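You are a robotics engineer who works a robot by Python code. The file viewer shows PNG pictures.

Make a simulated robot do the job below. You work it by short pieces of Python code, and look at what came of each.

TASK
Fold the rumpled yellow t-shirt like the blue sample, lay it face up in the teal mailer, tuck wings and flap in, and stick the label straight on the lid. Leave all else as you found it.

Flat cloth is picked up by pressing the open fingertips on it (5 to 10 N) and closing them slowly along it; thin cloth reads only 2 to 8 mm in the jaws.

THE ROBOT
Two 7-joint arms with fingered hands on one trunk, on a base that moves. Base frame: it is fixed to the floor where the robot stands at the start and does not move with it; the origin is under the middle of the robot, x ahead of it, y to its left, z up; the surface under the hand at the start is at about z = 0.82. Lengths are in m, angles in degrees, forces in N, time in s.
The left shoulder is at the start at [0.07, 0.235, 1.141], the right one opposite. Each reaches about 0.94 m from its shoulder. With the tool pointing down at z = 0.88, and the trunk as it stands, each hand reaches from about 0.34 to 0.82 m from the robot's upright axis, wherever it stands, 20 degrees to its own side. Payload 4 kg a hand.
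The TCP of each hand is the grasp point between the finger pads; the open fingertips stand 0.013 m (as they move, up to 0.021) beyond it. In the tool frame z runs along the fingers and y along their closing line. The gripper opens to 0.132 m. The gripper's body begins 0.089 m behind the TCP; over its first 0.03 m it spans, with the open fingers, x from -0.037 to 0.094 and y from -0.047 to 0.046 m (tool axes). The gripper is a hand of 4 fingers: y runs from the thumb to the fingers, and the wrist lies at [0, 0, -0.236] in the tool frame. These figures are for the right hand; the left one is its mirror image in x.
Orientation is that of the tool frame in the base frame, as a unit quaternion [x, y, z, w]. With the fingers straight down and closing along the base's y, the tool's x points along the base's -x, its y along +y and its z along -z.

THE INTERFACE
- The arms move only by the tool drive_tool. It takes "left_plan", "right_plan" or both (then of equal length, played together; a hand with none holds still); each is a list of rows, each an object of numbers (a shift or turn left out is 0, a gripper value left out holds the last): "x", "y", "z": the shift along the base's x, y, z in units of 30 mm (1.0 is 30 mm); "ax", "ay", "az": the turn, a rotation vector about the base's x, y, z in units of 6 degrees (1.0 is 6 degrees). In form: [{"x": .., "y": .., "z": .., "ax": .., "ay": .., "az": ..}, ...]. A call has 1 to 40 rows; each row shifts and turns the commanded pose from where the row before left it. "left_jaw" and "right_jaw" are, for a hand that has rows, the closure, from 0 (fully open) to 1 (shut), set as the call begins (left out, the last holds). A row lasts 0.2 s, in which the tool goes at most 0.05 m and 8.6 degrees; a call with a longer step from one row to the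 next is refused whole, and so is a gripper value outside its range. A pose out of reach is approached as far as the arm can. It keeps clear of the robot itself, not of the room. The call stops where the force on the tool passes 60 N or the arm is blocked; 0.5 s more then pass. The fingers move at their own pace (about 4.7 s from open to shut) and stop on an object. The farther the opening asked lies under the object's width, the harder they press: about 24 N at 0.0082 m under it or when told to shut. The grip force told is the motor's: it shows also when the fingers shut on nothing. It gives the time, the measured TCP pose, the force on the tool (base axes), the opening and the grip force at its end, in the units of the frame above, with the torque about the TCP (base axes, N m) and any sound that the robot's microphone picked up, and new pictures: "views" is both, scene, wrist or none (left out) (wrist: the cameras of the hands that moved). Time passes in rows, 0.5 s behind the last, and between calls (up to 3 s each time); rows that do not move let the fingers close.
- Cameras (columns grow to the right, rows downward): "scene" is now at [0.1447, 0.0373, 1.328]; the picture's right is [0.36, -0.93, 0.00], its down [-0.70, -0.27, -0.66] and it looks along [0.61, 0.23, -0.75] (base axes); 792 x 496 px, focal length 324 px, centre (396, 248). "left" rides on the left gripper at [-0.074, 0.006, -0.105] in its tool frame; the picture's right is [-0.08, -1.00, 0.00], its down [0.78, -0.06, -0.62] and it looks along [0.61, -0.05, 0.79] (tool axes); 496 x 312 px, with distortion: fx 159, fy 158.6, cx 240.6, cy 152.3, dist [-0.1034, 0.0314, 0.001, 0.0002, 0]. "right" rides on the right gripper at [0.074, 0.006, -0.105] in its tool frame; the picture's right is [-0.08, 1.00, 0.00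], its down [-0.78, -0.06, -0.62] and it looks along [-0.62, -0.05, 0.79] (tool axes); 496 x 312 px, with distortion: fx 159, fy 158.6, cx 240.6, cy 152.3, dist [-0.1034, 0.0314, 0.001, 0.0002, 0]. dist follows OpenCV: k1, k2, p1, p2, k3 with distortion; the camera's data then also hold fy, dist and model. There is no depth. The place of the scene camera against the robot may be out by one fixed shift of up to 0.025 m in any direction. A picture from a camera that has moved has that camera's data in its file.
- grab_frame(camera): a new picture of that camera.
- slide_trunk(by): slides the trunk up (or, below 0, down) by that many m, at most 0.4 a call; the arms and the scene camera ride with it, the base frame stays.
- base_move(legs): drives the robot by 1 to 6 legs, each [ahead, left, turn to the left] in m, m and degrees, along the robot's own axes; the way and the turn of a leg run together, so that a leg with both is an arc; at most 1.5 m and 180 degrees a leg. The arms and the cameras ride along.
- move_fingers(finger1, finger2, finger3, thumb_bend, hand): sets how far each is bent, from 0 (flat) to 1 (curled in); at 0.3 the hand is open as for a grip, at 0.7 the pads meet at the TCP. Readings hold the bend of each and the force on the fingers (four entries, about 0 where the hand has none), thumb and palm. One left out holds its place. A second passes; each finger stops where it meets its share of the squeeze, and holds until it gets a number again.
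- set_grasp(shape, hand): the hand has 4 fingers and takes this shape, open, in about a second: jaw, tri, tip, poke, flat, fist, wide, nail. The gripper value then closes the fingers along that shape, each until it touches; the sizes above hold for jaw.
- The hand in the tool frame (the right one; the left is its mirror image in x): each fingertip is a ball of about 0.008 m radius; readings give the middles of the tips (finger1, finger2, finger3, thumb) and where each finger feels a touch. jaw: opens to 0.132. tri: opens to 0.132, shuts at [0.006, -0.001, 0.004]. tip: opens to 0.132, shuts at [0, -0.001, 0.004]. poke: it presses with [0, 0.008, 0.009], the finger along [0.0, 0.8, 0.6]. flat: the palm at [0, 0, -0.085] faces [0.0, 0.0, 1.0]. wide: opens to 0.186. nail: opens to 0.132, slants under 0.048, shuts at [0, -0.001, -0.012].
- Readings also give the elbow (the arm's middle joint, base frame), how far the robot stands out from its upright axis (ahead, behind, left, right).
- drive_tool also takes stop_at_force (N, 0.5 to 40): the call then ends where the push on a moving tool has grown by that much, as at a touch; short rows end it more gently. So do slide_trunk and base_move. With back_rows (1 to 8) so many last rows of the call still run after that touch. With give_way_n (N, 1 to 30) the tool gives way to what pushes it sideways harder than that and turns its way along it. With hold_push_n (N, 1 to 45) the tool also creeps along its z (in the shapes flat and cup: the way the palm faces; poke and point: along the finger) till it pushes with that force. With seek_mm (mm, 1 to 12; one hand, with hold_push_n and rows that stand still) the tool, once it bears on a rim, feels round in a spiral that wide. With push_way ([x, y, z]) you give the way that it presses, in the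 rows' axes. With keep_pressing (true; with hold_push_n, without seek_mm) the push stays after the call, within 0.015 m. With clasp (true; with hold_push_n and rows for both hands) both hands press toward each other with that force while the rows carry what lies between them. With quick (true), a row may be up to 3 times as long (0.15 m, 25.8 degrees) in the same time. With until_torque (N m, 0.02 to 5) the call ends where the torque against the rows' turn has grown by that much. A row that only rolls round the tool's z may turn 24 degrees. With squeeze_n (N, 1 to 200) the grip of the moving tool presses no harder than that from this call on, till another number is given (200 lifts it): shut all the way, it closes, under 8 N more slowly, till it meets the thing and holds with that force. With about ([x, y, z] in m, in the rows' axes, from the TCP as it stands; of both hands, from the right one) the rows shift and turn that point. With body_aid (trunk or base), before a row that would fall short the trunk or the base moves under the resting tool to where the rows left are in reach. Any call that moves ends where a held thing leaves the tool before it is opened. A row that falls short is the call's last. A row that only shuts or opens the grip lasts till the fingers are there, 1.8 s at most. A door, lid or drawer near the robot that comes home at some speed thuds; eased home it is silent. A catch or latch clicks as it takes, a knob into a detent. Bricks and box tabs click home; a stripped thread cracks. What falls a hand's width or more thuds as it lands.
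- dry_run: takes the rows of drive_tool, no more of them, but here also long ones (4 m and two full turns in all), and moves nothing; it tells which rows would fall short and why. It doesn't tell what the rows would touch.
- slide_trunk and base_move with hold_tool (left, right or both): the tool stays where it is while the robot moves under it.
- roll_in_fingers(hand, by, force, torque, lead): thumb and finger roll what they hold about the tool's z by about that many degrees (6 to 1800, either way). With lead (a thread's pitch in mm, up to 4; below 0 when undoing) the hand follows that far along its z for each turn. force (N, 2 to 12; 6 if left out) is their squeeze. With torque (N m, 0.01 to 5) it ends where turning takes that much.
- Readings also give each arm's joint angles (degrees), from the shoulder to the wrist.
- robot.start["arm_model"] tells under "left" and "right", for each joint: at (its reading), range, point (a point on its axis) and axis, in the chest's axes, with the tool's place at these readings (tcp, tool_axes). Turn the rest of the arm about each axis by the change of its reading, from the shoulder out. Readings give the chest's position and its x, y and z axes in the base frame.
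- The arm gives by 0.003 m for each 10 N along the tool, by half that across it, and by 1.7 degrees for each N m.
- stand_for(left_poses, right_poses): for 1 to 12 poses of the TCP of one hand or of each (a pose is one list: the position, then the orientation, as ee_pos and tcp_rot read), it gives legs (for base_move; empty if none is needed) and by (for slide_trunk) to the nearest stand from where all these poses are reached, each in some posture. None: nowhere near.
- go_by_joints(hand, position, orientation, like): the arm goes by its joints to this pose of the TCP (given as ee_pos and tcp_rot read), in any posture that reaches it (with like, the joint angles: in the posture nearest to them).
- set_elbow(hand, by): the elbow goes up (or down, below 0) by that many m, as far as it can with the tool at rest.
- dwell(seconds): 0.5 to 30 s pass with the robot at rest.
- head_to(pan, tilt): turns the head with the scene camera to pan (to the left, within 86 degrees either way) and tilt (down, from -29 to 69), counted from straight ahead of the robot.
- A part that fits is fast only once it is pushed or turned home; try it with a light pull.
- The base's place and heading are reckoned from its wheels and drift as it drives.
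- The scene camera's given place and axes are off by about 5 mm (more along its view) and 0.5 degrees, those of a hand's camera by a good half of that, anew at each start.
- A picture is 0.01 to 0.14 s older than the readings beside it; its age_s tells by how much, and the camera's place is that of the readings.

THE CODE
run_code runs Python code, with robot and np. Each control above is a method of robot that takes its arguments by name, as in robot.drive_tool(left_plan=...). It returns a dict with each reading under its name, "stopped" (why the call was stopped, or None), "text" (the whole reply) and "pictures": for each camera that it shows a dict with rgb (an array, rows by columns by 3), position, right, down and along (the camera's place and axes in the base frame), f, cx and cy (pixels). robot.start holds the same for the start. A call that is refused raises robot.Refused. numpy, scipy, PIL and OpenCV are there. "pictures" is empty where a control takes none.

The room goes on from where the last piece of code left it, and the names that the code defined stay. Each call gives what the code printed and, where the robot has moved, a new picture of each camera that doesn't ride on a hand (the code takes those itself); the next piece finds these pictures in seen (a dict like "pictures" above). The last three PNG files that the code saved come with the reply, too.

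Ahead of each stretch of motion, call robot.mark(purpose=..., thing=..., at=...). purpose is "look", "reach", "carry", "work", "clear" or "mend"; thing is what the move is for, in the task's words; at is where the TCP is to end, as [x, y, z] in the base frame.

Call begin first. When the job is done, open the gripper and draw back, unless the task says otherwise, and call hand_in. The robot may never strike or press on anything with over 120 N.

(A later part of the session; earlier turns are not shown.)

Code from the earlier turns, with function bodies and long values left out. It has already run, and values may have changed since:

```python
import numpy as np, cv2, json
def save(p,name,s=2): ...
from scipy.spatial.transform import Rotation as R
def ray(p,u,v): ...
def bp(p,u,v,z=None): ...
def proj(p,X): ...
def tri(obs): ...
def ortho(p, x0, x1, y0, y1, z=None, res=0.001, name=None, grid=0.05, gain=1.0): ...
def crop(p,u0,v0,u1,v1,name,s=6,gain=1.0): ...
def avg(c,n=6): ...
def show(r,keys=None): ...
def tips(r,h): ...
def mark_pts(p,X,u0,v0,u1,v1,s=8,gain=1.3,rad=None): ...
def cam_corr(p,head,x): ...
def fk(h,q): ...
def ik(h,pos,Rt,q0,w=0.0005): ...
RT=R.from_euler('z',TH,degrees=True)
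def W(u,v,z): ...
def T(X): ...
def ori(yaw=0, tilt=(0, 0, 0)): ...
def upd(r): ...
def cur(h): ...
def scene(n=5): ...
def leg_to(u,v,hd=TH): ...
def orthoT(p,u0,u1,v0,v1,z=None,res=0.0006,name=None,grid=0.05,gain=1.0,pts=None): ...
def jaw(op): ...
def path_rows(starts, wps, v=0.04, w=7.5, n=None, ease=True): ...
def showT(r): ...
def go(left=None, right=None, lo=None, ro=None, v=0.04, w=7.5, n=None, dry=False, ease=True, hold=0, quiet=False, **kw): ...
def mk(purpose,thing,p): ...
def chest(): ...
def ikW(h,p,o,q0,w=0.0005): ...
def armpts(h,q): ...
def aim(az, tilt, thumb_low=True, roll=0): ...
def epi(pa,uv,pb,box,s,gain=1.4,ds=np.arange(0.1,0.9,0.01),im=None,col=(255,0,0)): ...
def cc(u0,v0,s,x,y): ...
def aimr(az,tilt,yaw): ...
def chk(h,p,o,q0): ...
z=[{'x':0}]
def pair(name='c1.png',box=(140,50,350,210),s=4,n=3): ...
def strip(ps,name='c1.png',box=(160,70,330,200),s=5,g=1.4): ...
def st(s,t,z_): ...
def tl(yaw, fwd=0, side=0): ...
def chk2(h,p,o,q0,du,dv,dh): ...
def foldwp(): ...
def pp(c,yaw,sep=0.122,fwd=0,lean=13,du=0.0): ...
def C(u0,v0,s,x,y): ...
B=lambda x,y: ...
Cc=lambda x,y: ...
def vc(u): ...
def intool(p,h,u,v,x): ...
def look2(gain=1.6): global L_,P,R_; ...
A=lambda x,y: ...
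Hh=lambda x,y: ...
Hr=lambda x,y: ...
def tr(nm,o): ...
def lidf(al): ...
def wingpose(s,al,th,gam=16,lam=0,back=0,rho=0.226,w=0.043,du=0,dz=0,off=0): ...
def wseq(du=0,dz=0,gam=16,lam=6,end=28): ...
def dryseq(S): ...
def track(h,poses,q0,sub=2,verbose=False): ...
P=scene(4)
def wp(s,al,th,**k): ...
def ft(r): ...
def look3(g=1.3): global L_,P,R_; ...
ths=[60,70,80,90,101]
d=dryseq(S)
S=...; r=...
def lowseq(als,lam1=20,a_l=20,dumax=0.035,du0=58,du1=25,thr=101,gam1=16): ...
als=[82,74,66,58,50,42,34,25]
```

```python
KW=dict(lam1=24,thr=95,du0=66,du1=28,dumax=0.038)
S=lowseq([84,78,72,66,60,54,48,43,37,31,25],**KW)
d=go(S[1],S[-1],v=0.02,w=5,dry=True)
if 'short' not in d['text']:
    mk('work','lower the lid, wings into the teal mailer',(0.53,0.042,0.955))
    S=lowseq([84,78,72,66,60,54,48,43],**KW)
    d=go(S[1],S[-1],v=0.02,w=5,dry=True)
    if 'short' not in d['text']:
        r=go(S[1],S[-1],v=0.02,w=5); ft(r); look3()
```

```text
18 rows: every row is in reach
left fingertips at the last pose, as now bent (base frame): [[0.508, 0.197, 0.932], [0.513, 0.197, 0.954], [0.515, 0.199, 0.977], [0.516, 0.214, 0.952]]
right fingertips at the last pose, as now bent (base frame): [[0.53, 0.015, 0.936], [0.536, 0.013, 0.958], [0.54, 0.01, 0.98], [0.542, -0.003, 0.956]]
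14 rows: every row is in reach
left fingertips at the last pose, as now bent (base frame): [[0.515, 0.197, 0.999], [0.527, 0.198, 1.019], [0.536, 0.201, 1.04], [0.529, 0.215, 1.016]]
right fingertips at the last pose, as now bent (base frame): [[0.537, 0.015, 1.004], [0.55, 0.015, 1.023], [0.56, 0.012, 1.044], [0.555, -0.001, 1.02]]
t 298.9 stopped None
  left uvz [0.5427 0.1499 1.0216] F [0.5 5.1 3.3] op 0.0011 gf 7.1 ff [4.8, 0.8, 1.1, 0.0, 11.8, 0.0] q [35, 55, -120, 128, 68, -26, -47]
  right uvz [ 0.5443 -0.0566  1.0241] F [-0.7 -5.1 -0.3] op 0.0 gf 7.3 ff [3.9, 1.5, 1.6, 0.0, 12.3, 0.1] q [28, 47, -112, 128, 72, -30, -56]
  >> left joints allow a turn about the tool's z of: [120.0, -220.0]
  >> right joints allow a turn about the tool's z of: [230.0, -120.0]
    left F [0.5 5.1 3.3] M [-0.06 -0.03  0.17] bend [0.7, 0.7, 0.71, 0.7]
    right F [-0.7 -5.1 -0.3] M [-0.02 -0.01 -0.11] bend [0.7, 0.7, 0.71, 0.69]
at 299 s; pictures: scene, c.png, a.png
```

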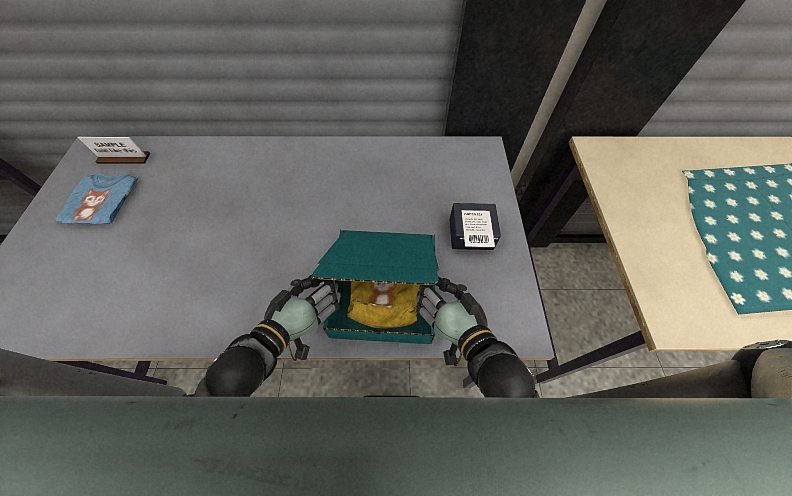

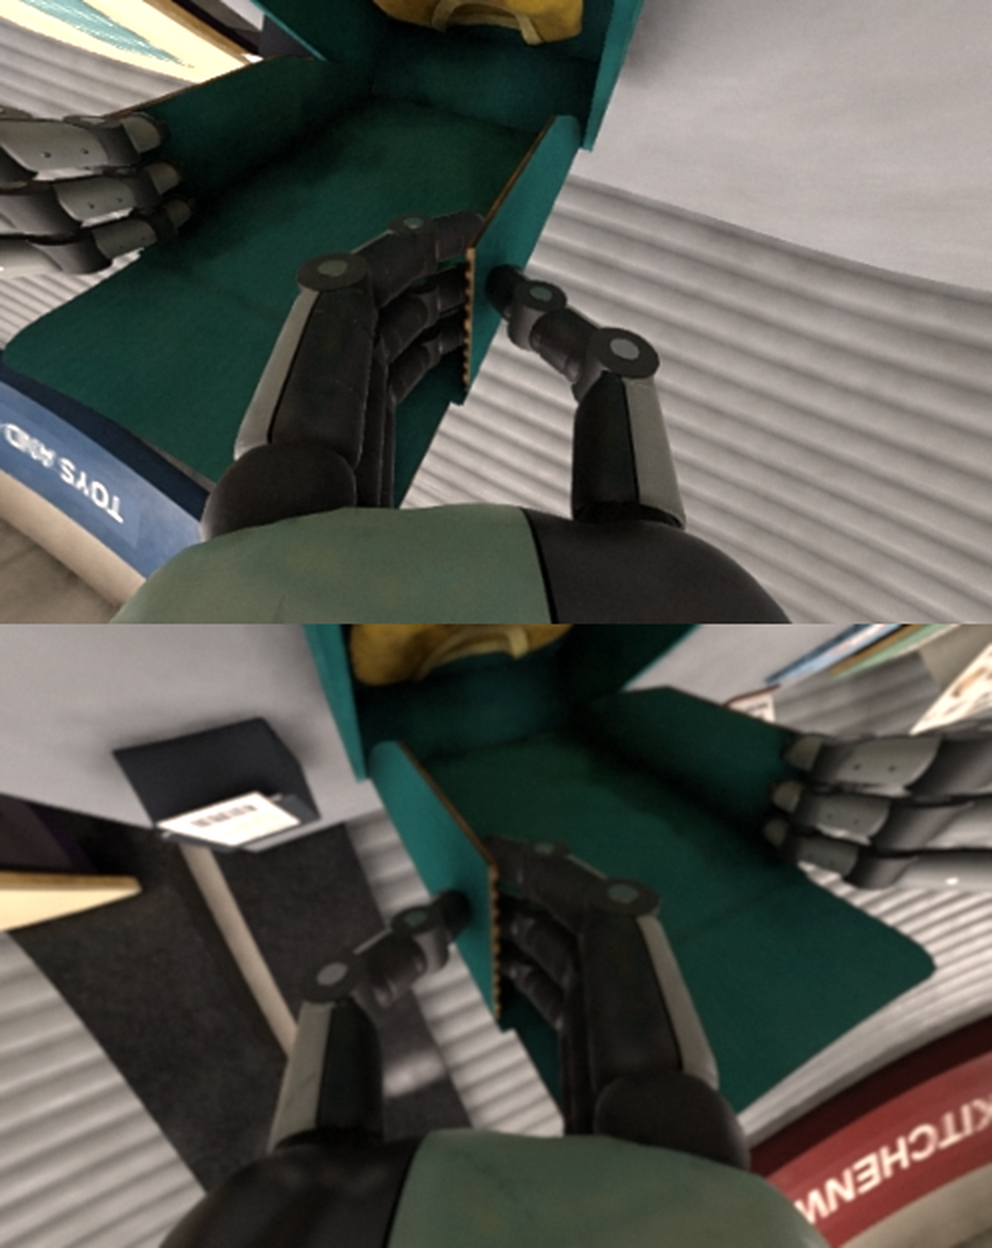

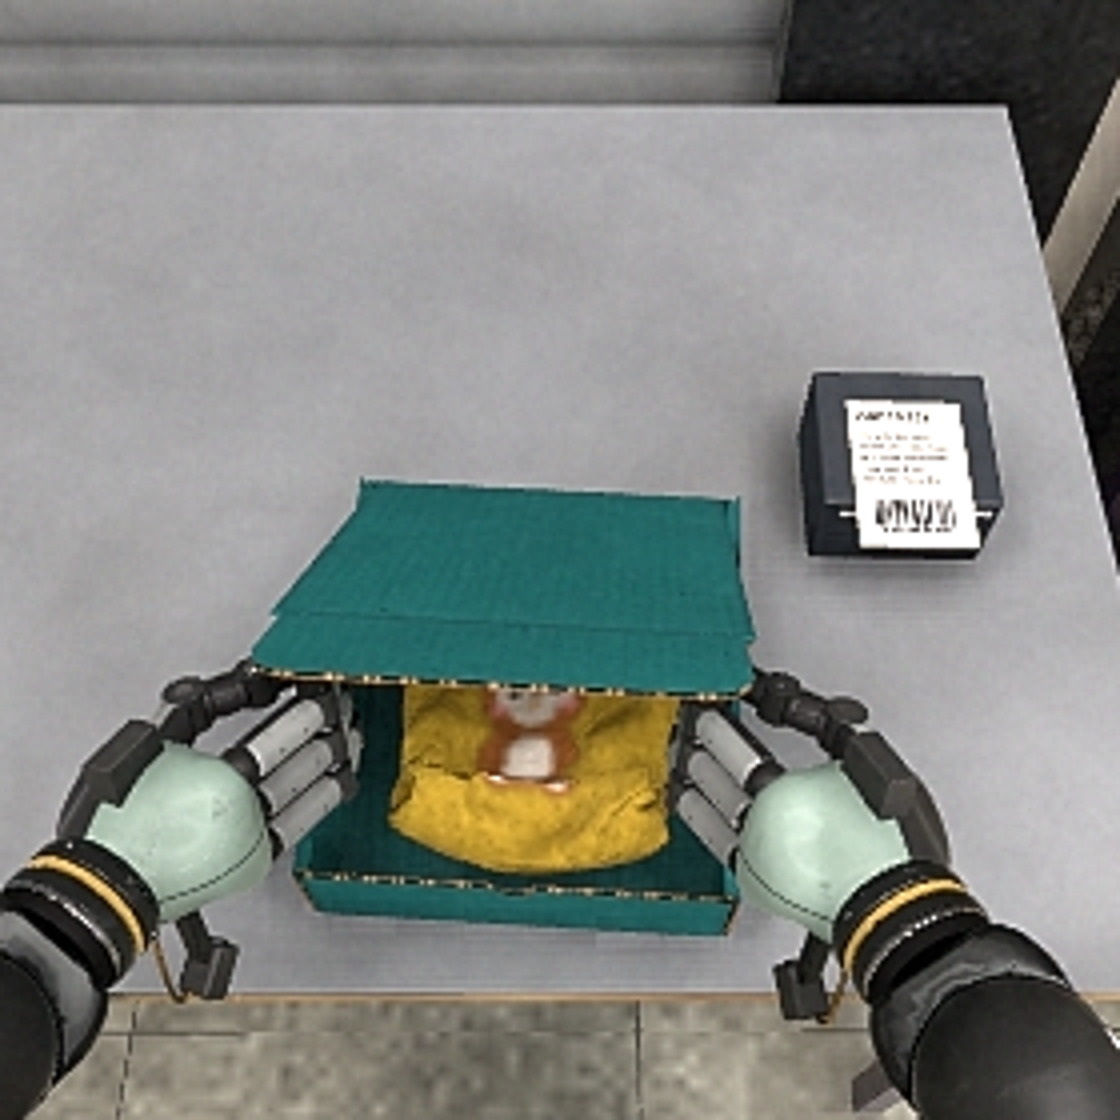

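```python
S=lowseq([37,31,24],**KW)
for s in S: S[s]=[(p+np.array([-s*0.004*(i+1)/3,0,0]),o) for i,(p,o) in enumerate(S[s])]
d=go(S[1],S[-1],v=0.014,w=4,dry=True)
if 'short' not in d['text']:
    r=go(S[1],S[-1],v=0.014,w=4); ft(r); look3(1.6)
```

```text
8 rows: every row is in reach
left fingertips at the last pose, as now bent (base frame): [[0.504, 0.193, 0.927], [0.507, 0.195, 0.949], [0.509, 0.198, 0.972], [0.51, 0.213, 0.947]]
right fingertips at the last pose, as now bent (base frame): [[0.534, 0.016, 0.931], [0.539, 0.014, 0.953], [0.542, 0.01, 0.976], [0.546, -0.003, 0.951]]
t 300.8 stopped None
  left uvz [0.5248 0.1494 0.9499] F [0.3 5.3 2.9] op 0.0 gf 7.0 ff [5.0, 0.4, 1.2, 0.1, 11.7, 0.0] q [13, 43, -106, 98, 76, 2, -47]
  right uvz [ 0.5349 -0.0579  0.9533] F [-0.2 -4.8 -0.2] op 0.0 gf 6.8 ff [3.9, 1.3, 1.4, 0.0, 11.8, 0.0] q [8, 38, -98, 98, 72, 0, -52]
  >> left joints allow a turn about the tool's z of: [120.0, -230.0]
  >> right joints allow a turn about the tool's z of: [270.0, -120.0]
    left F [0.3 5.3 2.9] M [-0.09 -0.03  0.15] bend [0.7, 0.7, 0.71, 0.7]
    right F [-0.2 -4.8 -0.2] M [ 0.02 -0.01 -0.13] bend [0.7, 0.7, 0.71, 0.7]
at 301 s; pictures: scene, c.png, a.png
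```

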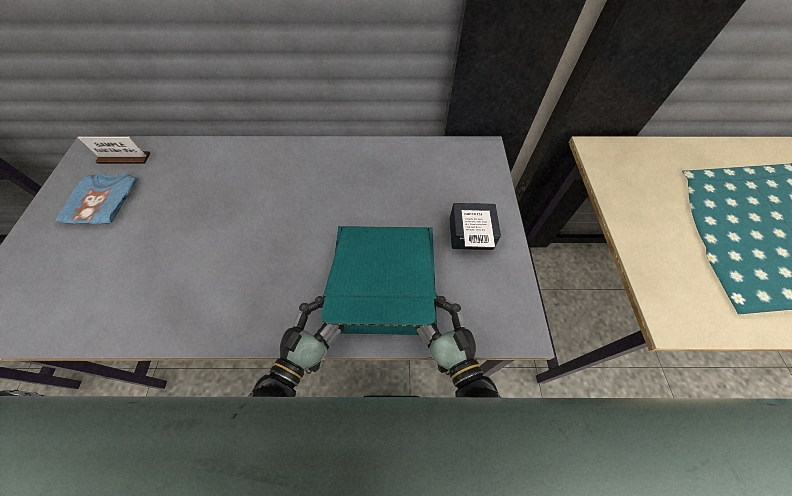

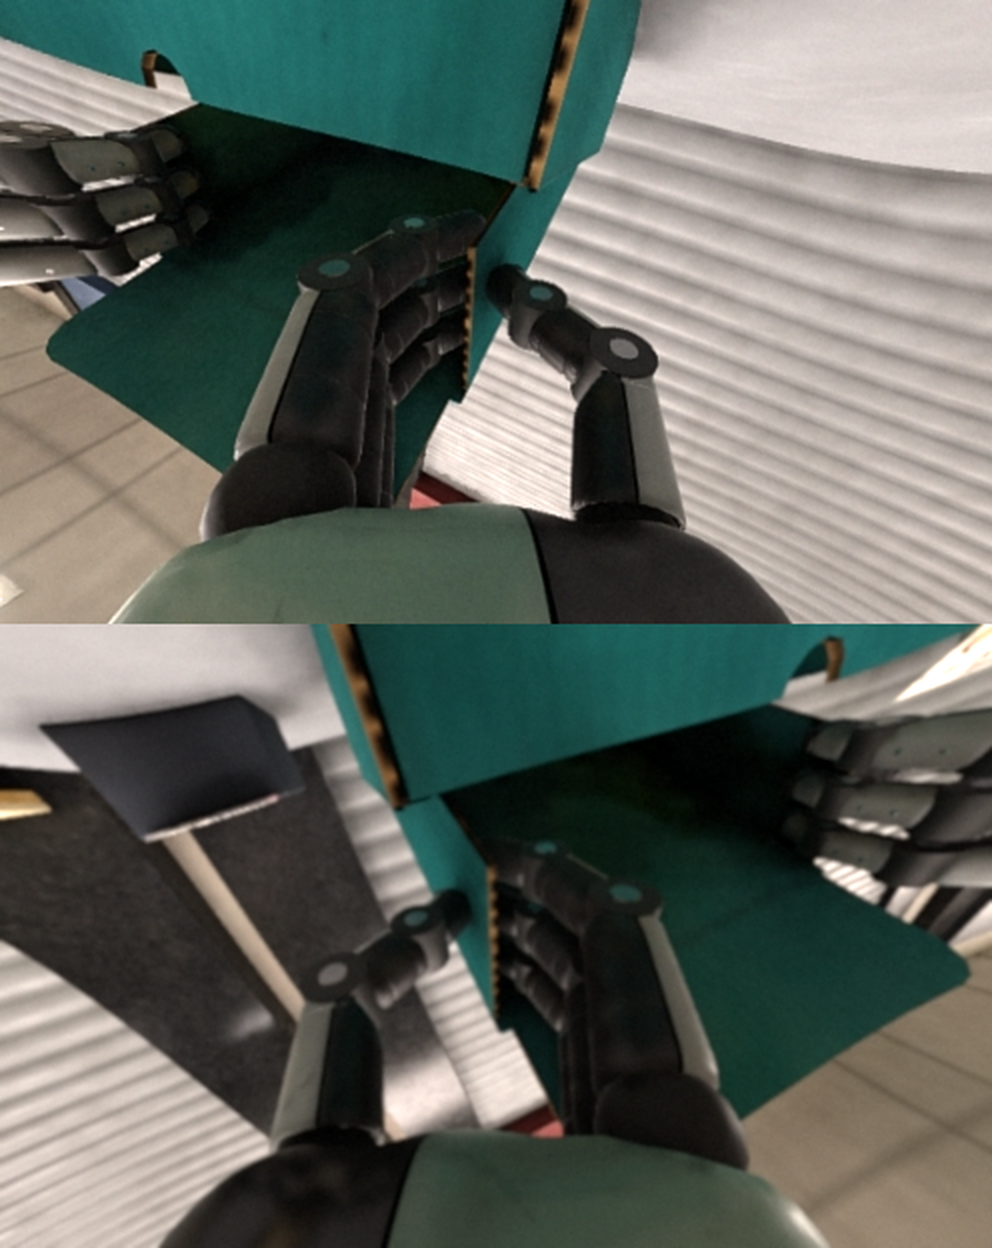

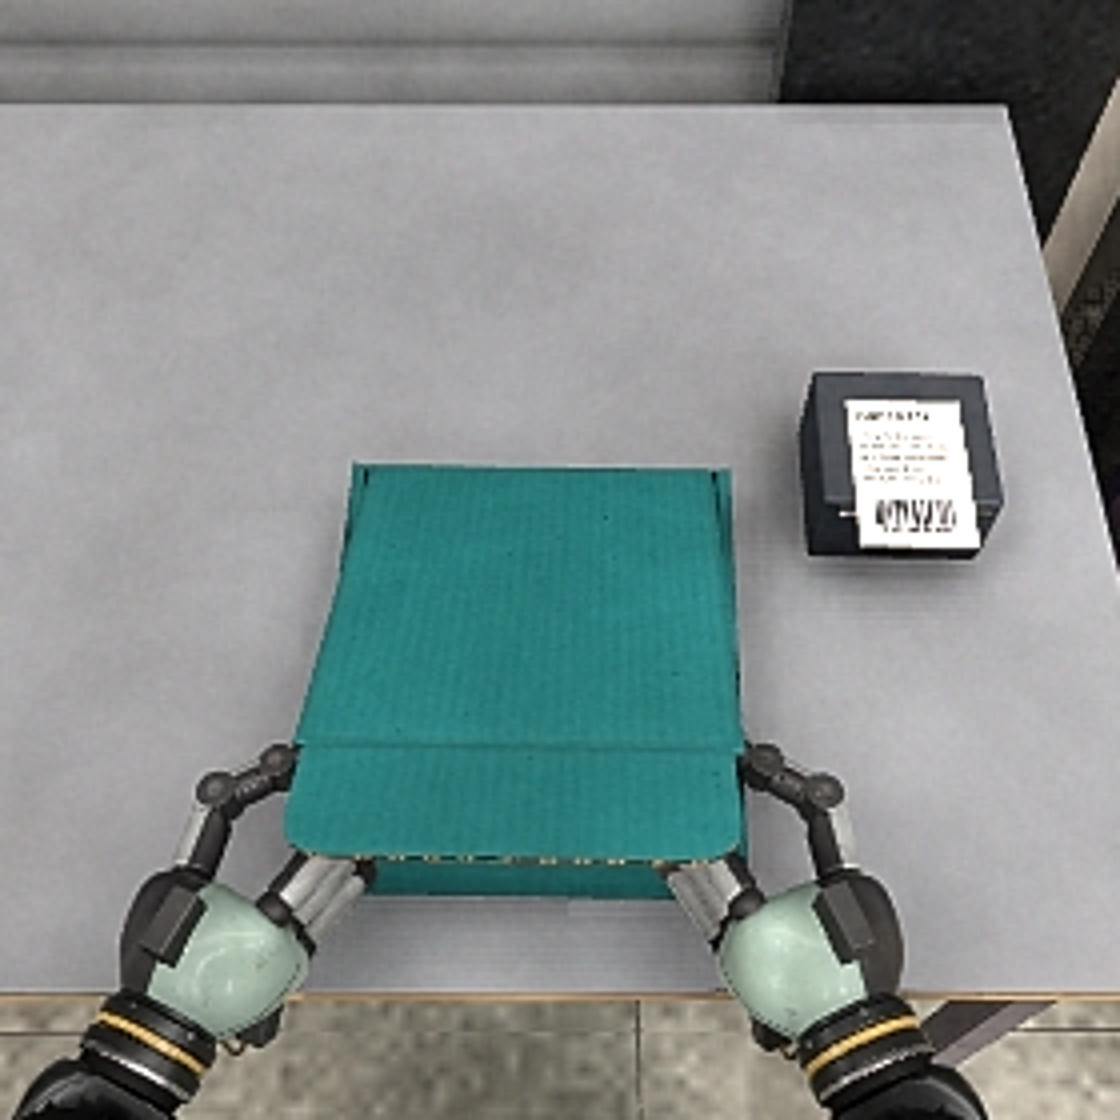

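```python
A=lambda x,y:C(250,110,4,x,y)
for nm,xy,zz in (('BL',(352,462),0.898),('BR',(732,470),0.898),('Fb',(520,897),0.82),('crL',(296,745),1.006),('crR',(745,750),1.006),('tip',(515,861),1.033)):
    print(nm,T(bp(P,*A(*xy),zz)).round(4))
def pit(p,side=0,yaw=0): return pp((0,0,0),yaw,sep=0,fwd=-p,lean=side)[0][1]
def tcp_for(tip,o,loc=(0,0.074,0.005)): return np.array(tip)-RT.inv().apply(o.apply(loc))
def backoff(h,d):
    p,o=cur(h); return T(p-o.apply([0,0,d]))
oA=pit(30,side=10); oB=pit(38,side=-0)
LW=[(backoff('left',0.045),None),((0.47,0.26,1.0),pit(72,side=20,yaw=0)*R.from_euler('z',-60,degrees=True)),((0.64,0.24,1.09),pit(48,side=20)*R.from_euler('z',-20,degrees=True)),(tcp_for((0.785,0.06,0.96),oA),oA),(tcp_for((0.780,0.042,0.91),oA),oA)]
RW=[(backoff('right',0.045),None),((0.45,-0.17,1.02),pit(72,side=-20)*R.from_euler('z',60,degrees=True)),((0.46,-0.13,1.12),pit(52,side=-12)*R.from_euler('z',22,degrees=True)),(tcp_for((0.425,0.0,1.095),oB),oB),(tcp_for((0.432,0.044,1.075),oB),oB)]
for (a,o),(b,o2) in zip(LW,RW):
    if o is not None: print(np.round(a,3),RT.inv().apply(o.apply([0,-1,0])).round(2),RT.inv().apply(o.apply([0,0,1])).round(2),'|',np.round(b,3),RT.inv().apply(o2.apply([0,-1,0])).round(2),RT.inv().apply(o2.apply([0,0,1])).round(2))
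for h in ('left','right'): print(RT.inv().apply(cur(h)[1].apply([0,-1,0])).round(2),RT.inv().apply(cur(h)[1].apply([0,0,1])).round(2))
d=go(LW,RW,dry=True,v=0.035)
```

```text
BL [0.7561 0.1702 0.898 ]
BR [ 0.7559 -0.0835  0.898 ]
Fb [0.4888 0.049  0.82  ]
crL [0.5127 0.1557 1.006 ]
crR [ 0.515  -0.0696  1.006 ]
tip [0.448  0.0418 1.033 ]
[0.47 0.26 1.  ] [0.44 0.81 0.38] [ 0.89 -0.34 -0.29] | [ 0.45 -0.17  1.02] [ 0.44 -0.81  0.38] [ 0.89  0.34 -0.29]
[0.64 0.24 1.09] [0.72 0.32 0.62] [ 0.7  -0.34 -0.63] | [ 0.46 -0.13  1.12] [ 0.63 -0.37  0.68] [ 0.77  0.21 -0.6 ]
[0.847 0.061 1.001] [0.87 0.   0.5 ] [ 0.49 -0.17 -0.85] | [0.48  0.    1.144] [0.79 0.   0.62] [ 0.62 -0.   -0.79]
[0.842 0.043 0.951] [0.87 0.   0.5 ] [ 0.49 -0.17 -0.85] | [0.487 0.044 1.124] [0.79 0.   0.62] [ 0.62 -0.   -0.79]
[ 0.38  0.92 -0.13] [ 0.91 -0.39 -0.09]
[ 0.36 -0.92 -0.13] [ 0.92  0.37 -0.09]
25 rows: right hand would fall short: row 10, 11, 12, 13, 14, 15, 16, 17, 18, 19, 20, 21, 22 (row 10: joint 4 at its end (1 is at the shoulder); short by 0.005 m and 2.0 degrees; no clear posture reaches the last pose from here; it does with the base -0.071 m ahead and 0.071 to the left; it does with the tool turned by [-2.0, 15.0, 0.0] degrees about the base axes; with body_aid the robot looks for a place from which the rows are in reach)
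left fingertips at the last pose, as now bent (base frame): [[0.826, 0.155, 0.939], [0.827, 0.132, 0.941], [0.828, 0.11, 0.947], [0.842, 0.134, 0.952]]
right fingertips at the last pose, as now bent (base frame): [[0.478, 0.077, 1.116], [0.477, 0.101, 1.116], [0.475, 0.123, 1.118], [0.49, 0.102, 1.128]]
at 301 s; pictures: scene
```

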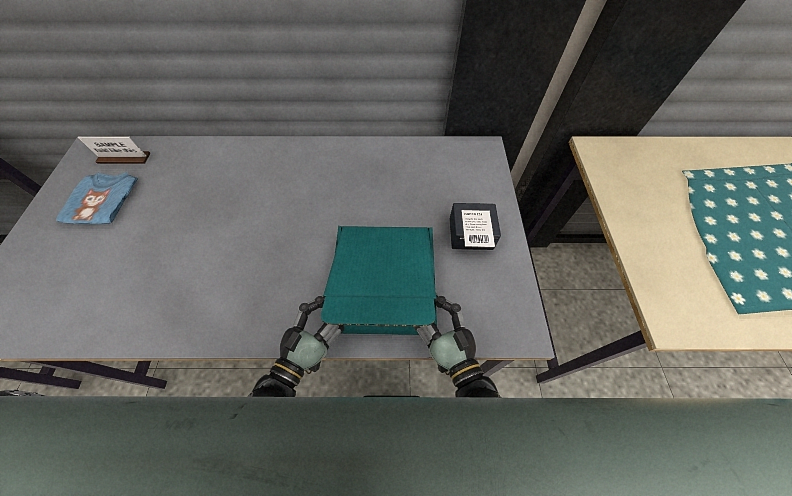

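```python
locB=(0,0.0505,0.005)
for pB,sB in ((22,0),(18,0),(22,8)):
    oB=pit(pB,side=sB)
    RW=[(backoff('right',0.045),None),((0.47,-0.19,0.99),pit(62,side=-20)*R.from_euler('z',60,degrees=True)),((0.49,-0.15,1.07),pit(36,side=-10)*R.from_euler('z',25,degrees=True)),(tcp_for((0.44,-0.05,1.085),oB,locB),oB),(tcp_for((0.436,0.043,1.068),oB,locB),oB)]
    d=go(LW,RW,dry=True,v=0.035)
```

```text
26 rows: right hand would fall short: row 11, 12, 13, 14, 15, 16, 17, 18, 19, 20, 21, 22 (row 11: joint 4 at its end (1 is at the shoulder); short by 0.014 m and 5.0 degrees; another posture of the arm reaches the last pose; with body_aid the robot looks for a place from which the rows are in reach)
left fingertips at the last pose, as now bent (base frame): [[0.826, 0.155, 0.939], [0.827, 0.132, 0.941], [0.827, 0.109, 0.947], [0.841, 0.134, 0.952]]
right fingertips at the last pose, as now bent (base frame): [[0.469, 0.076, 1.084], [0.468, 0.099, 1.083], [0.467, 0.122, 1.085], [0.484, 0.101, 1.092]]
26 rows: right hand would fall short: row 11, 12, 13, 14, 15, 16, 17, 18, 19, 20, 21, 22 (row 11: joint 4 at its end (1 is at the shoulder); short by 0.015 m and 5.0 degrees; another posture of the arm reaches the last pose; with body_aid the robot looks for a place from which the rows are in reach)
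left fingertips at the last pose, as now bent (base frame): [[0.826, 0.155, 0.939], [0.827, 0.132, 0.941], [0.827, 0.109, 0.947], [0.841, 0.134, 0.952]]
right fingertips at the last pose, as now bent (base frame): [[0.47, 0.076, 1.081], [0.469, 0.099, 1.081], [0.468, 0.122, 1.082], [0.485, 0.101, 1.088]]
26 rows: right hand would fall short: row 11, 12, 13, 14, 15, 16, 17, 18, 19, 20, 21, 22 (row 11: joint 4 at its end (1 is at the shoulder); short by 0.014 m and 5.0 degrees; another posture of the arm reaches the last pose; with body_aid the robot looks for a place from which the rows are in reach)
left fingertips at the last pose, as now bent (base frame): [[0.826, 0.155, 0.939], [0.827, 0.132, 0.941], [0.827, 0.109, 0.947], [0.841, 0.134, 0.952]]
right fingertips at the last pose, as now bent (base frame): [[0.468, 0.076, 1.087], [0.468, 0.099, 1.083], [0.468, 0.122, 1.082], [0.484, 0.101, 1.092]]
at 301 s; pictures: scene
```

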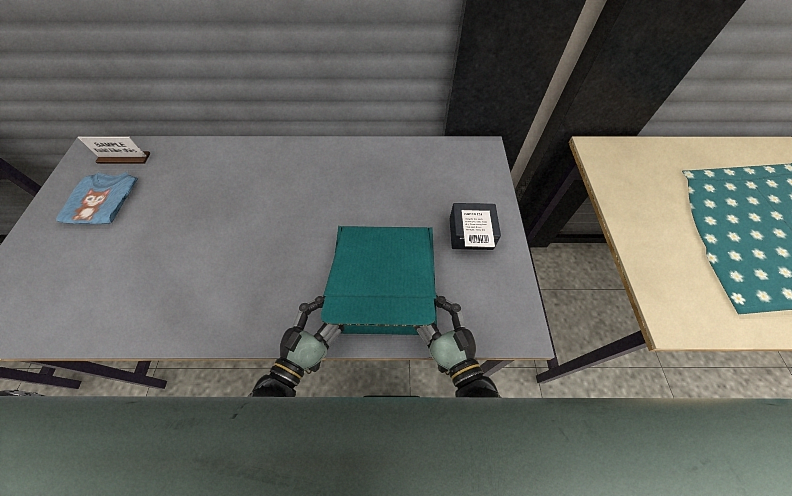

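```python
oB=pit(22)
def short(d): return [l for l in d['text'].split('\n') if 'fingertips' not in l]
import io,contextlib
def dry(L,Rr,**k):
    with contextlib.redirect_stdout(io.StringIO()): d=go(L,Rr,dry=True,**k)
    print(short(d)); return 'short' not in d['text']
for u2,u3,z3 in ((0.52,0.58,1.05),(0.54,0.62,1.06),(0.50,0.55,1.03)):
    RW=[(backoff('right',0.045),None),((u2,-0.18,0.975),pit(58,side=-18)*R.from_euler('z',60,degrees=True)),((u3,-0.14,z3),pit(30,side=-8)*R.from_euler('z',25,degrees=True)),(tcp_for((0.49,-0.02,1.075),oB,locB),oB),(tcp_for((0.44,0.043,1.068),oB,locB),oB)]
    dry(LW,RW,v=0.035)
    o,w_=track('right',[(T(cur('right')[0]),cur('right')[1])]+[(np.array(p),o if o is not None else cur('right')[1]) for p,o in RW],r['right_joint angles'],sub=3,verbose=True)
```

```text
['every row is in reach']
right [ 0.535 -0.058  0.953] [  8  38 -98  98  72   0 -52] 0.0 0.0 elb [ 0.26 -0.4   1.15]
right [ 0.493 -0.075  0.958] [   5   40 -100  101   76    3  -54] 0.0 0.0 elb [ 0.24 -0.41  1.16]
right [ 0.52  -0.18   0.975] [  17   67 -101  126   56  -23  -74] 0.0 0.0 elb [ 0.26 -0.52  1.28]
right [ 0.58 -0.14  1.05] [ 66  55 -91 137 -66 -51   2] 0.0 0.0 elb [ 0.43 -0.48  1.35]
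right [ 0.535 -0.02   1.099] [ 101    9 -111  133  -81  -23   35] 0.0 0.0 elb [ 0.56 -0.23  1.5 ]
right [0.485 0.043 1.092] [ 103   -9 -111  130  -81  -19   50] 0.0 0.0 elb [ 0.55 -0.13  1.51]
['every row is in reach']
right [ 0.535 -0.058  0.953] [  8  38 -98  98  72   0 -52] 0.0 0.0 elb [ 0.26 -0.4   1.15]
right [ 0.493 -0.075  0.958] [   5   40 -100  101   76    3  -54] 0.0 0.0 elb [ 0.24 -0.41  1.16]
right [ 0.54  -0.18   0.975] [  19   67 -100  125   53  -24  -71] 0.0 0.0 elb [ 0.27 -0.52  1.28]
right [ 0.62 -0.14  1.06] [ 67  54 -87 131 -66 -46  -2] 0.0 0.0 elb [ 0.43 -0.47  1.36]
right [ 0.535 -0.02   1.099] [ 101    9 -111  133  -81  -23   35] 0.0 0.0 elb [ 0.56 -0.23  1.5 ]
right [0.485 0.043 1.092] [ 103   -9 -111  130  -81  -19   50] 0.0 0.0 elb [ 0.55 -0.13  1.51]
['every row is in reach']
right [ 0.535 -0.058  0.953] [  8  38 -98  98  72   0 -52] 0.0 0.0 elb [ 0.26 -0.4   1.15]
right [ 0.493 -0.075  0.958] [   5   40 -100  101   76    3  -54] 0.0 0.0 elb [ 0.24 -0.41  1.16]
right [ 0.5   -0.18   0.975] [  14   67 -103  127   59  -21  -77] 0.0 0.0 elb [ 0.26 -0.52  1.28]
right [ 0.55 -0.14  1.03] [ 61  56 -93 139 -61 -57  -2] 0.0 0.1 elb [ 0.41 -0.48  1.34]
right [ 0.535 -0.02   1.099] [ 101    9 -111  133  -81  -23   35] 0.0 0.0 elb [ 0.56 -0.23  1.5 ]
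right [0.485 0.043 1.092] [ 103   -9 -111  130  -81  -19   50] 0.0 0.0 elb [ 0.55 -0.13  1.51]
at 301 s; pictures: scene
```

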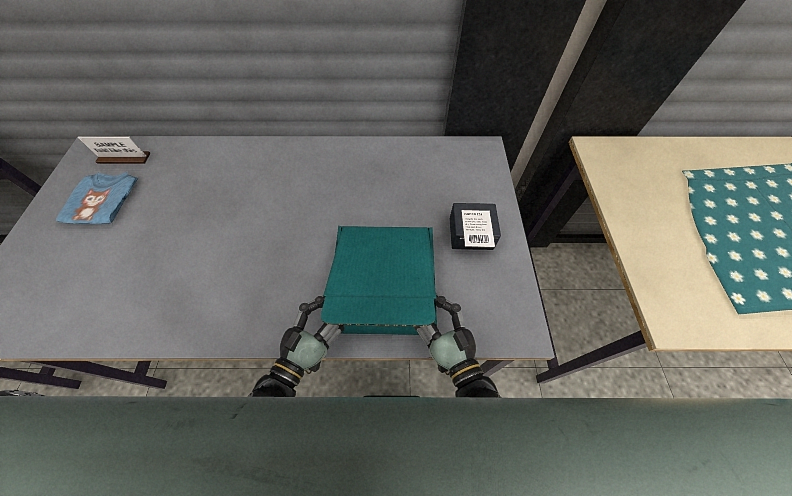

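```python
mk('clear','wings of the teal mailer',(0.485,0.045,0.957))
r=upd(robot.drive_tool(left_plan=z*3,right_plan=z*3,left_jaw=jaw(0.03),right_jaw=jaw(0.03),squeeze_n=200)); showT(r); ft(r)
P=scene(3); crop(P,250,110,530,390,'b.png',4,1.4)
look3(1.6)
```

```text
t 302.8 stopped None
  left uvz [0.5245 0.1464 0.9492] F [ 0.4 -0.2  0.1] op 0.03 gf 0.1 ff [0.0, 0.1, 0.1, 0.0, 0.0, 0.0] q [13, 43, -106, 98, 75, 2, -47]
  right uvz [ 0.5342 -0.0549  0.953 ] F [ 0.   0.1 -0.3] op 0.0316 gf 0.0 ff [0.1, 0.0, 0.0, 0.0, 0.0, 0.0] q [8, 38, -98, 98, 72, 0, -53]
  >> left joints allow a turn about the tool's z of: [120.0, -230.0]
  >> right joints allow a turn about the tool's z of: [270.0, -120.0]
    left F [ 0.4 -0.2  0.1] M [-0.03 -0.04  0.08] bend [0.61, 0.61, 0.61, 0.61]
    right F [ 0.   0.1 -0.3] M [-0.03  0.01 -0.01] bend [0.61, 0.61, 0.61, 0.6]
at 303 s; pictures: scene, b.png, c.png, a.png
```

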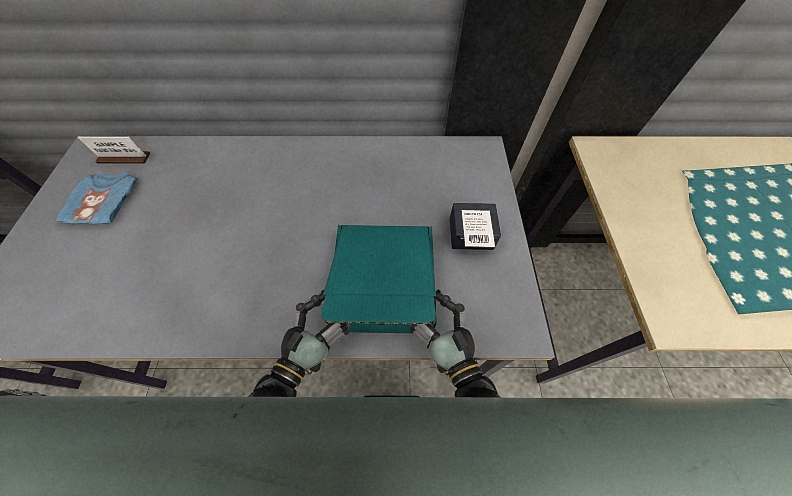

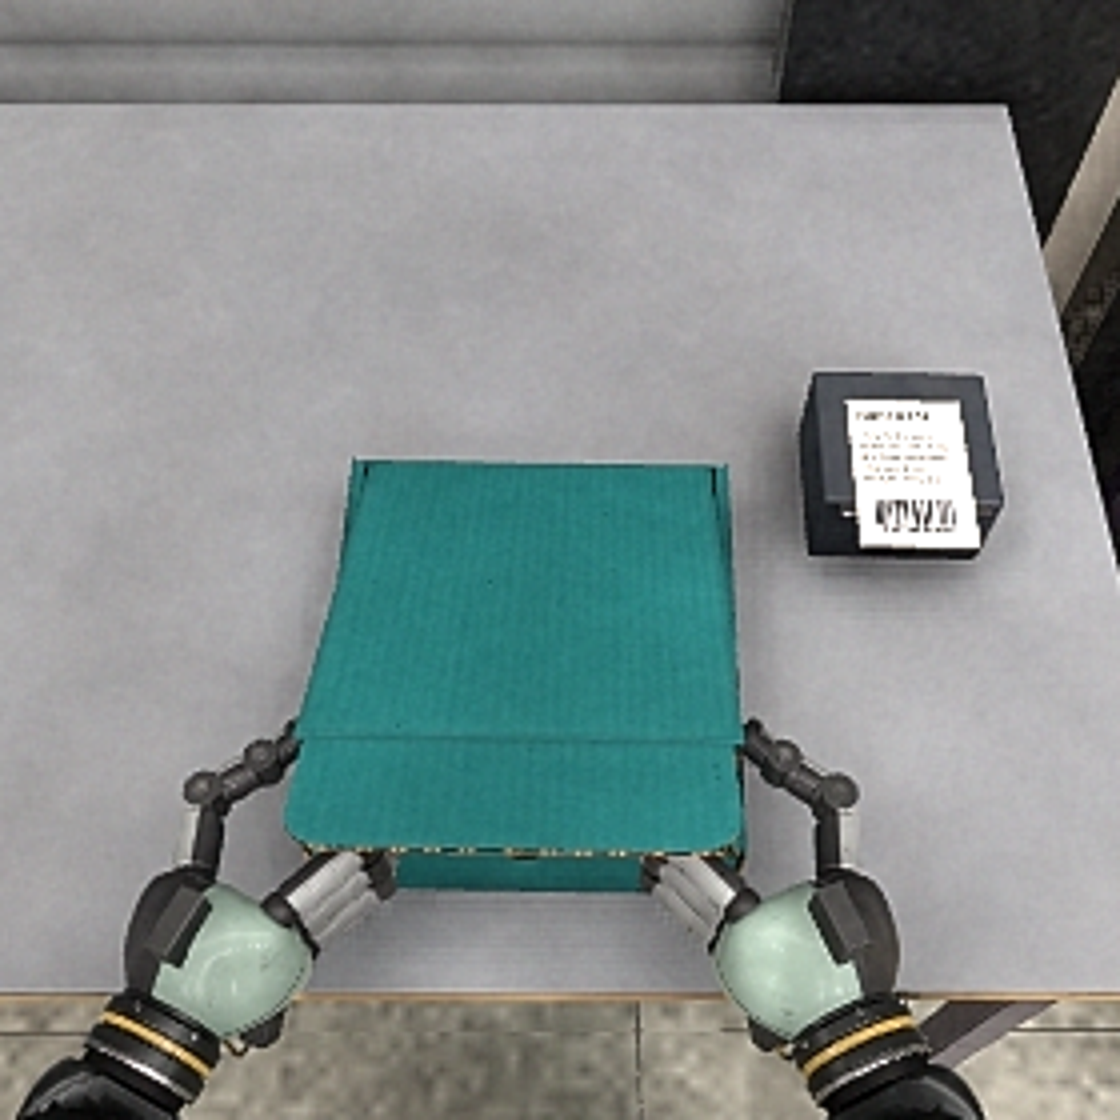

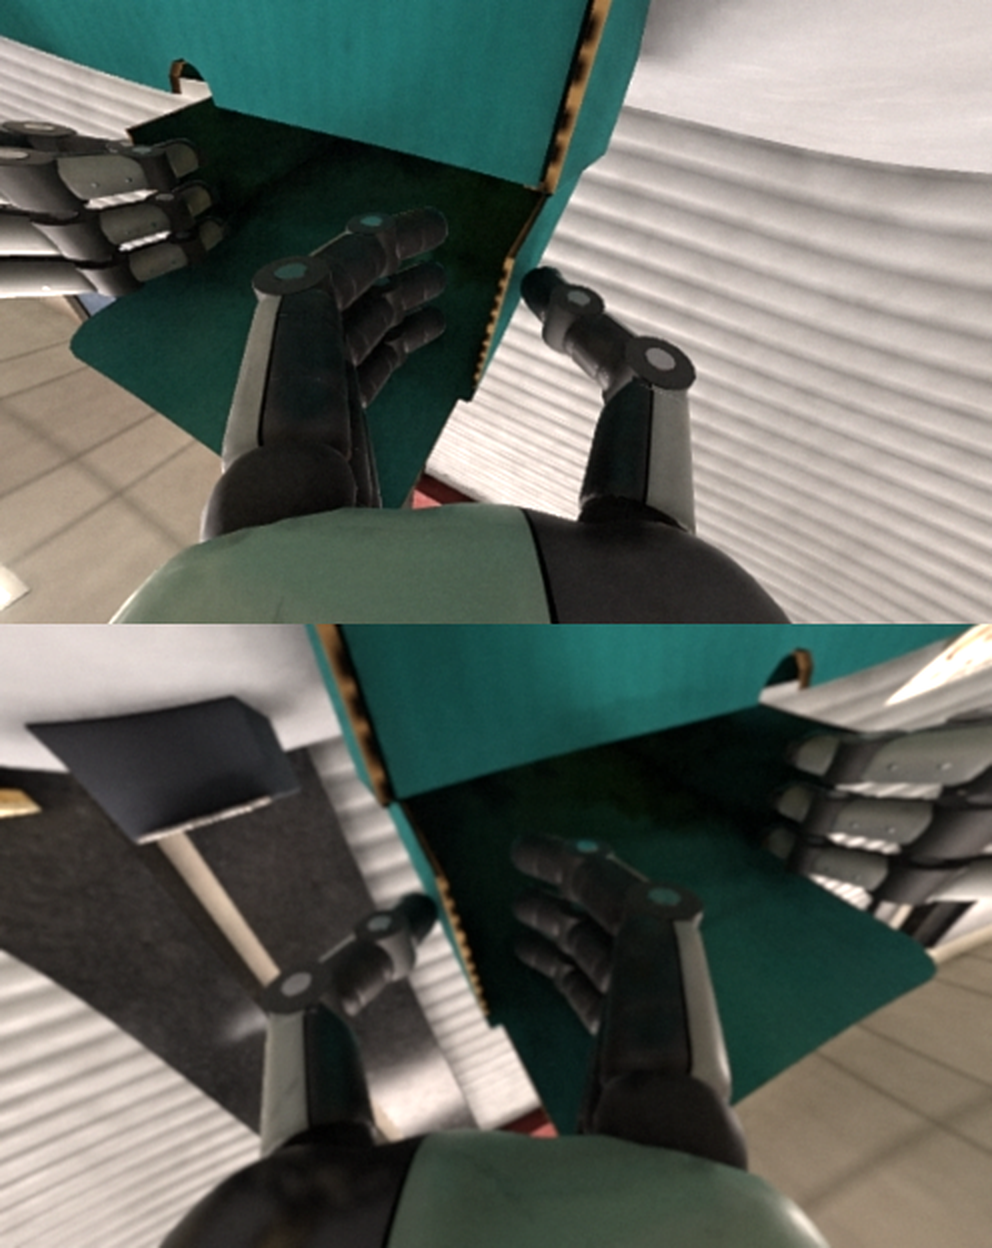

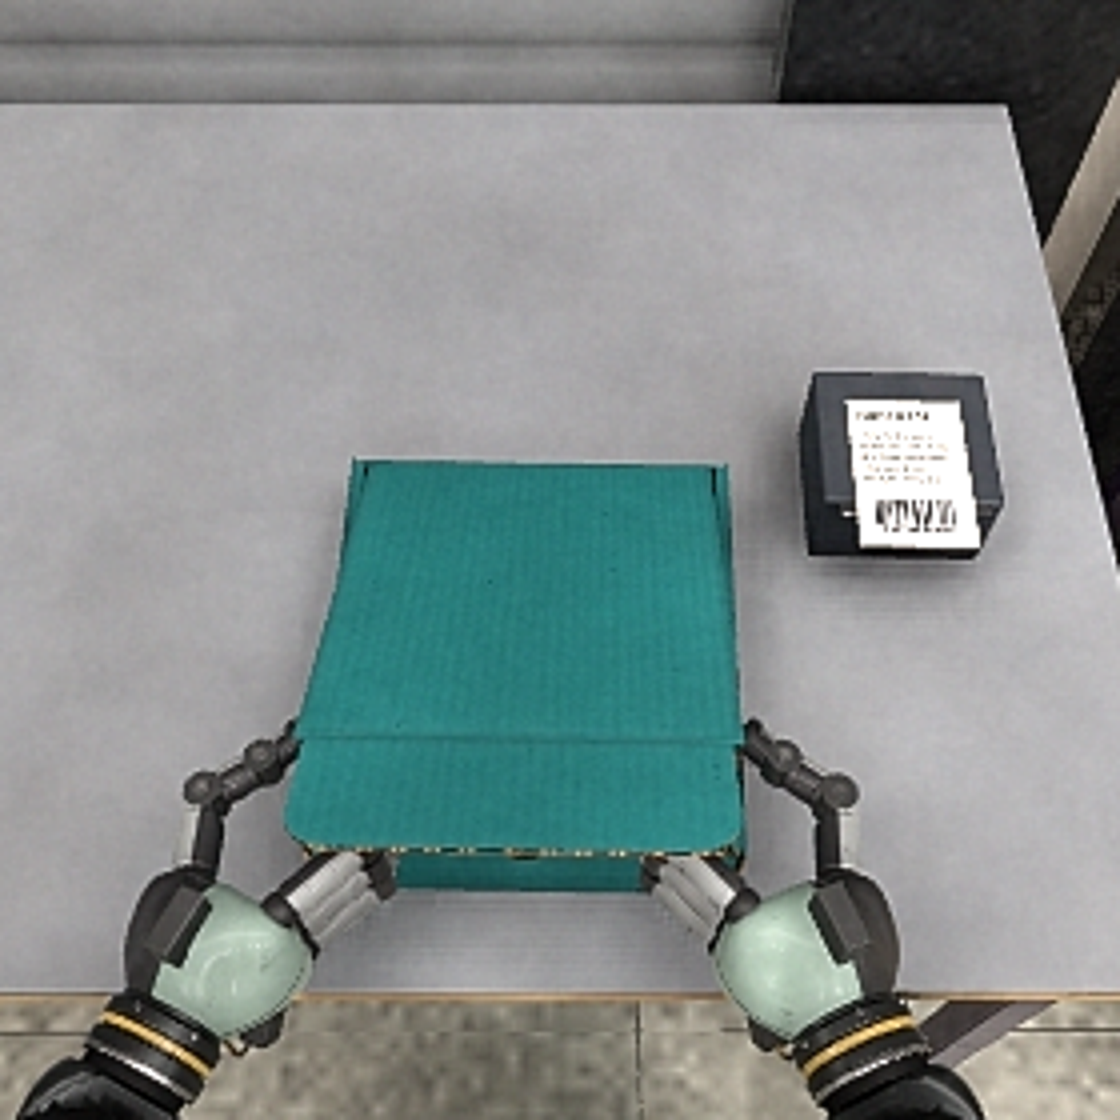

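```python
LW=[(backoff('left',0.055),None),((0.475,0.265,0.985),pit(68,side=20)*R.from_euler('z',-60,degrees=True)),((0.64,0.26,1.06),pit(48,side=20)*R.from_euler('z',-20,degrees=True)),(tcp_for((0.775,0.10,0.975),oA),oA),(tcp_for((0.786,0.044,0.925),oA),oA)]
RW=[(backoff('right',0.055),None),((0.495,-0.185,0.975),pit(58,side=-18)*R.from_euler('z',60,degrees=True)),((0.55,-0.155,1.05),pit(30,side=-8)*R.from_euler('z',25,degrees=True)),(tcp_for((0.485,-0.03,1.08),oB,locB),oB),(tcp_for((0.445,0.043,1.068),oB,locB),oB)]
if dry(LW,RW,v=0.03):
    mk('reach','flap of the teal mailer',(0.49,0.043,1.09))
    r=go(LW,RW,v=0.03,lo=0.132,ro=0.085); ft(r); look3(1.4)
    for h in ('left','right'): print(T(tips(r,h)).round(4))
```

```text
['every row is in reach']
t 309.5 stopped None
  left uvz [0.8473 0.0451 0.9655] F [ 0.4 -0.  -0.1] op 0.1312 gf 0.0 ff [0.1, 0.0, 0.0, 0.1, 0.0, 0.0] q [61, 16, -79, 68, -45, -36, -66]
  right uvz [0.4906 0.0427 1.0921] F [-0.1  0.1 -0.3] op 0.0834 gf 0.0 ff [0.1, 0.0, 0.0, 0.0, 0.1, 0.0] q [112, -12, -115, 132, -71, -17, 52]
  >> left joints allow a turn about the tool's z of: [160.0, -220.0]
  >> right joints allow a turn about the tool's z of: [120.0, -200.0]
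    left F [ 0.4 -0.  -0.1] M [-0.02  0.01  0.02] bend [0.3, 0.3, 0.3, 0.3]
    right F [-0.1  0.1 -0.3] M [-0.03 -0.02 -0.01] bend [0.44, 0.44, 0.44, 0.45]
[[0.7878 0.0666 0.921 ]
 [0.7858 0.0447 0.9241]
 [0.7832 0.0217 0.9269]
 [0.9146 0.0451 1.0014]]
[[0.4457 0.0194 1.0678]
 [0.4461 0.0427 1.0682]
 [0.4465 0.0655 1.0689]
 [0.5407 0.0424 1.1092]]
at 310 s; pictures: scene, c.png, a.png
```

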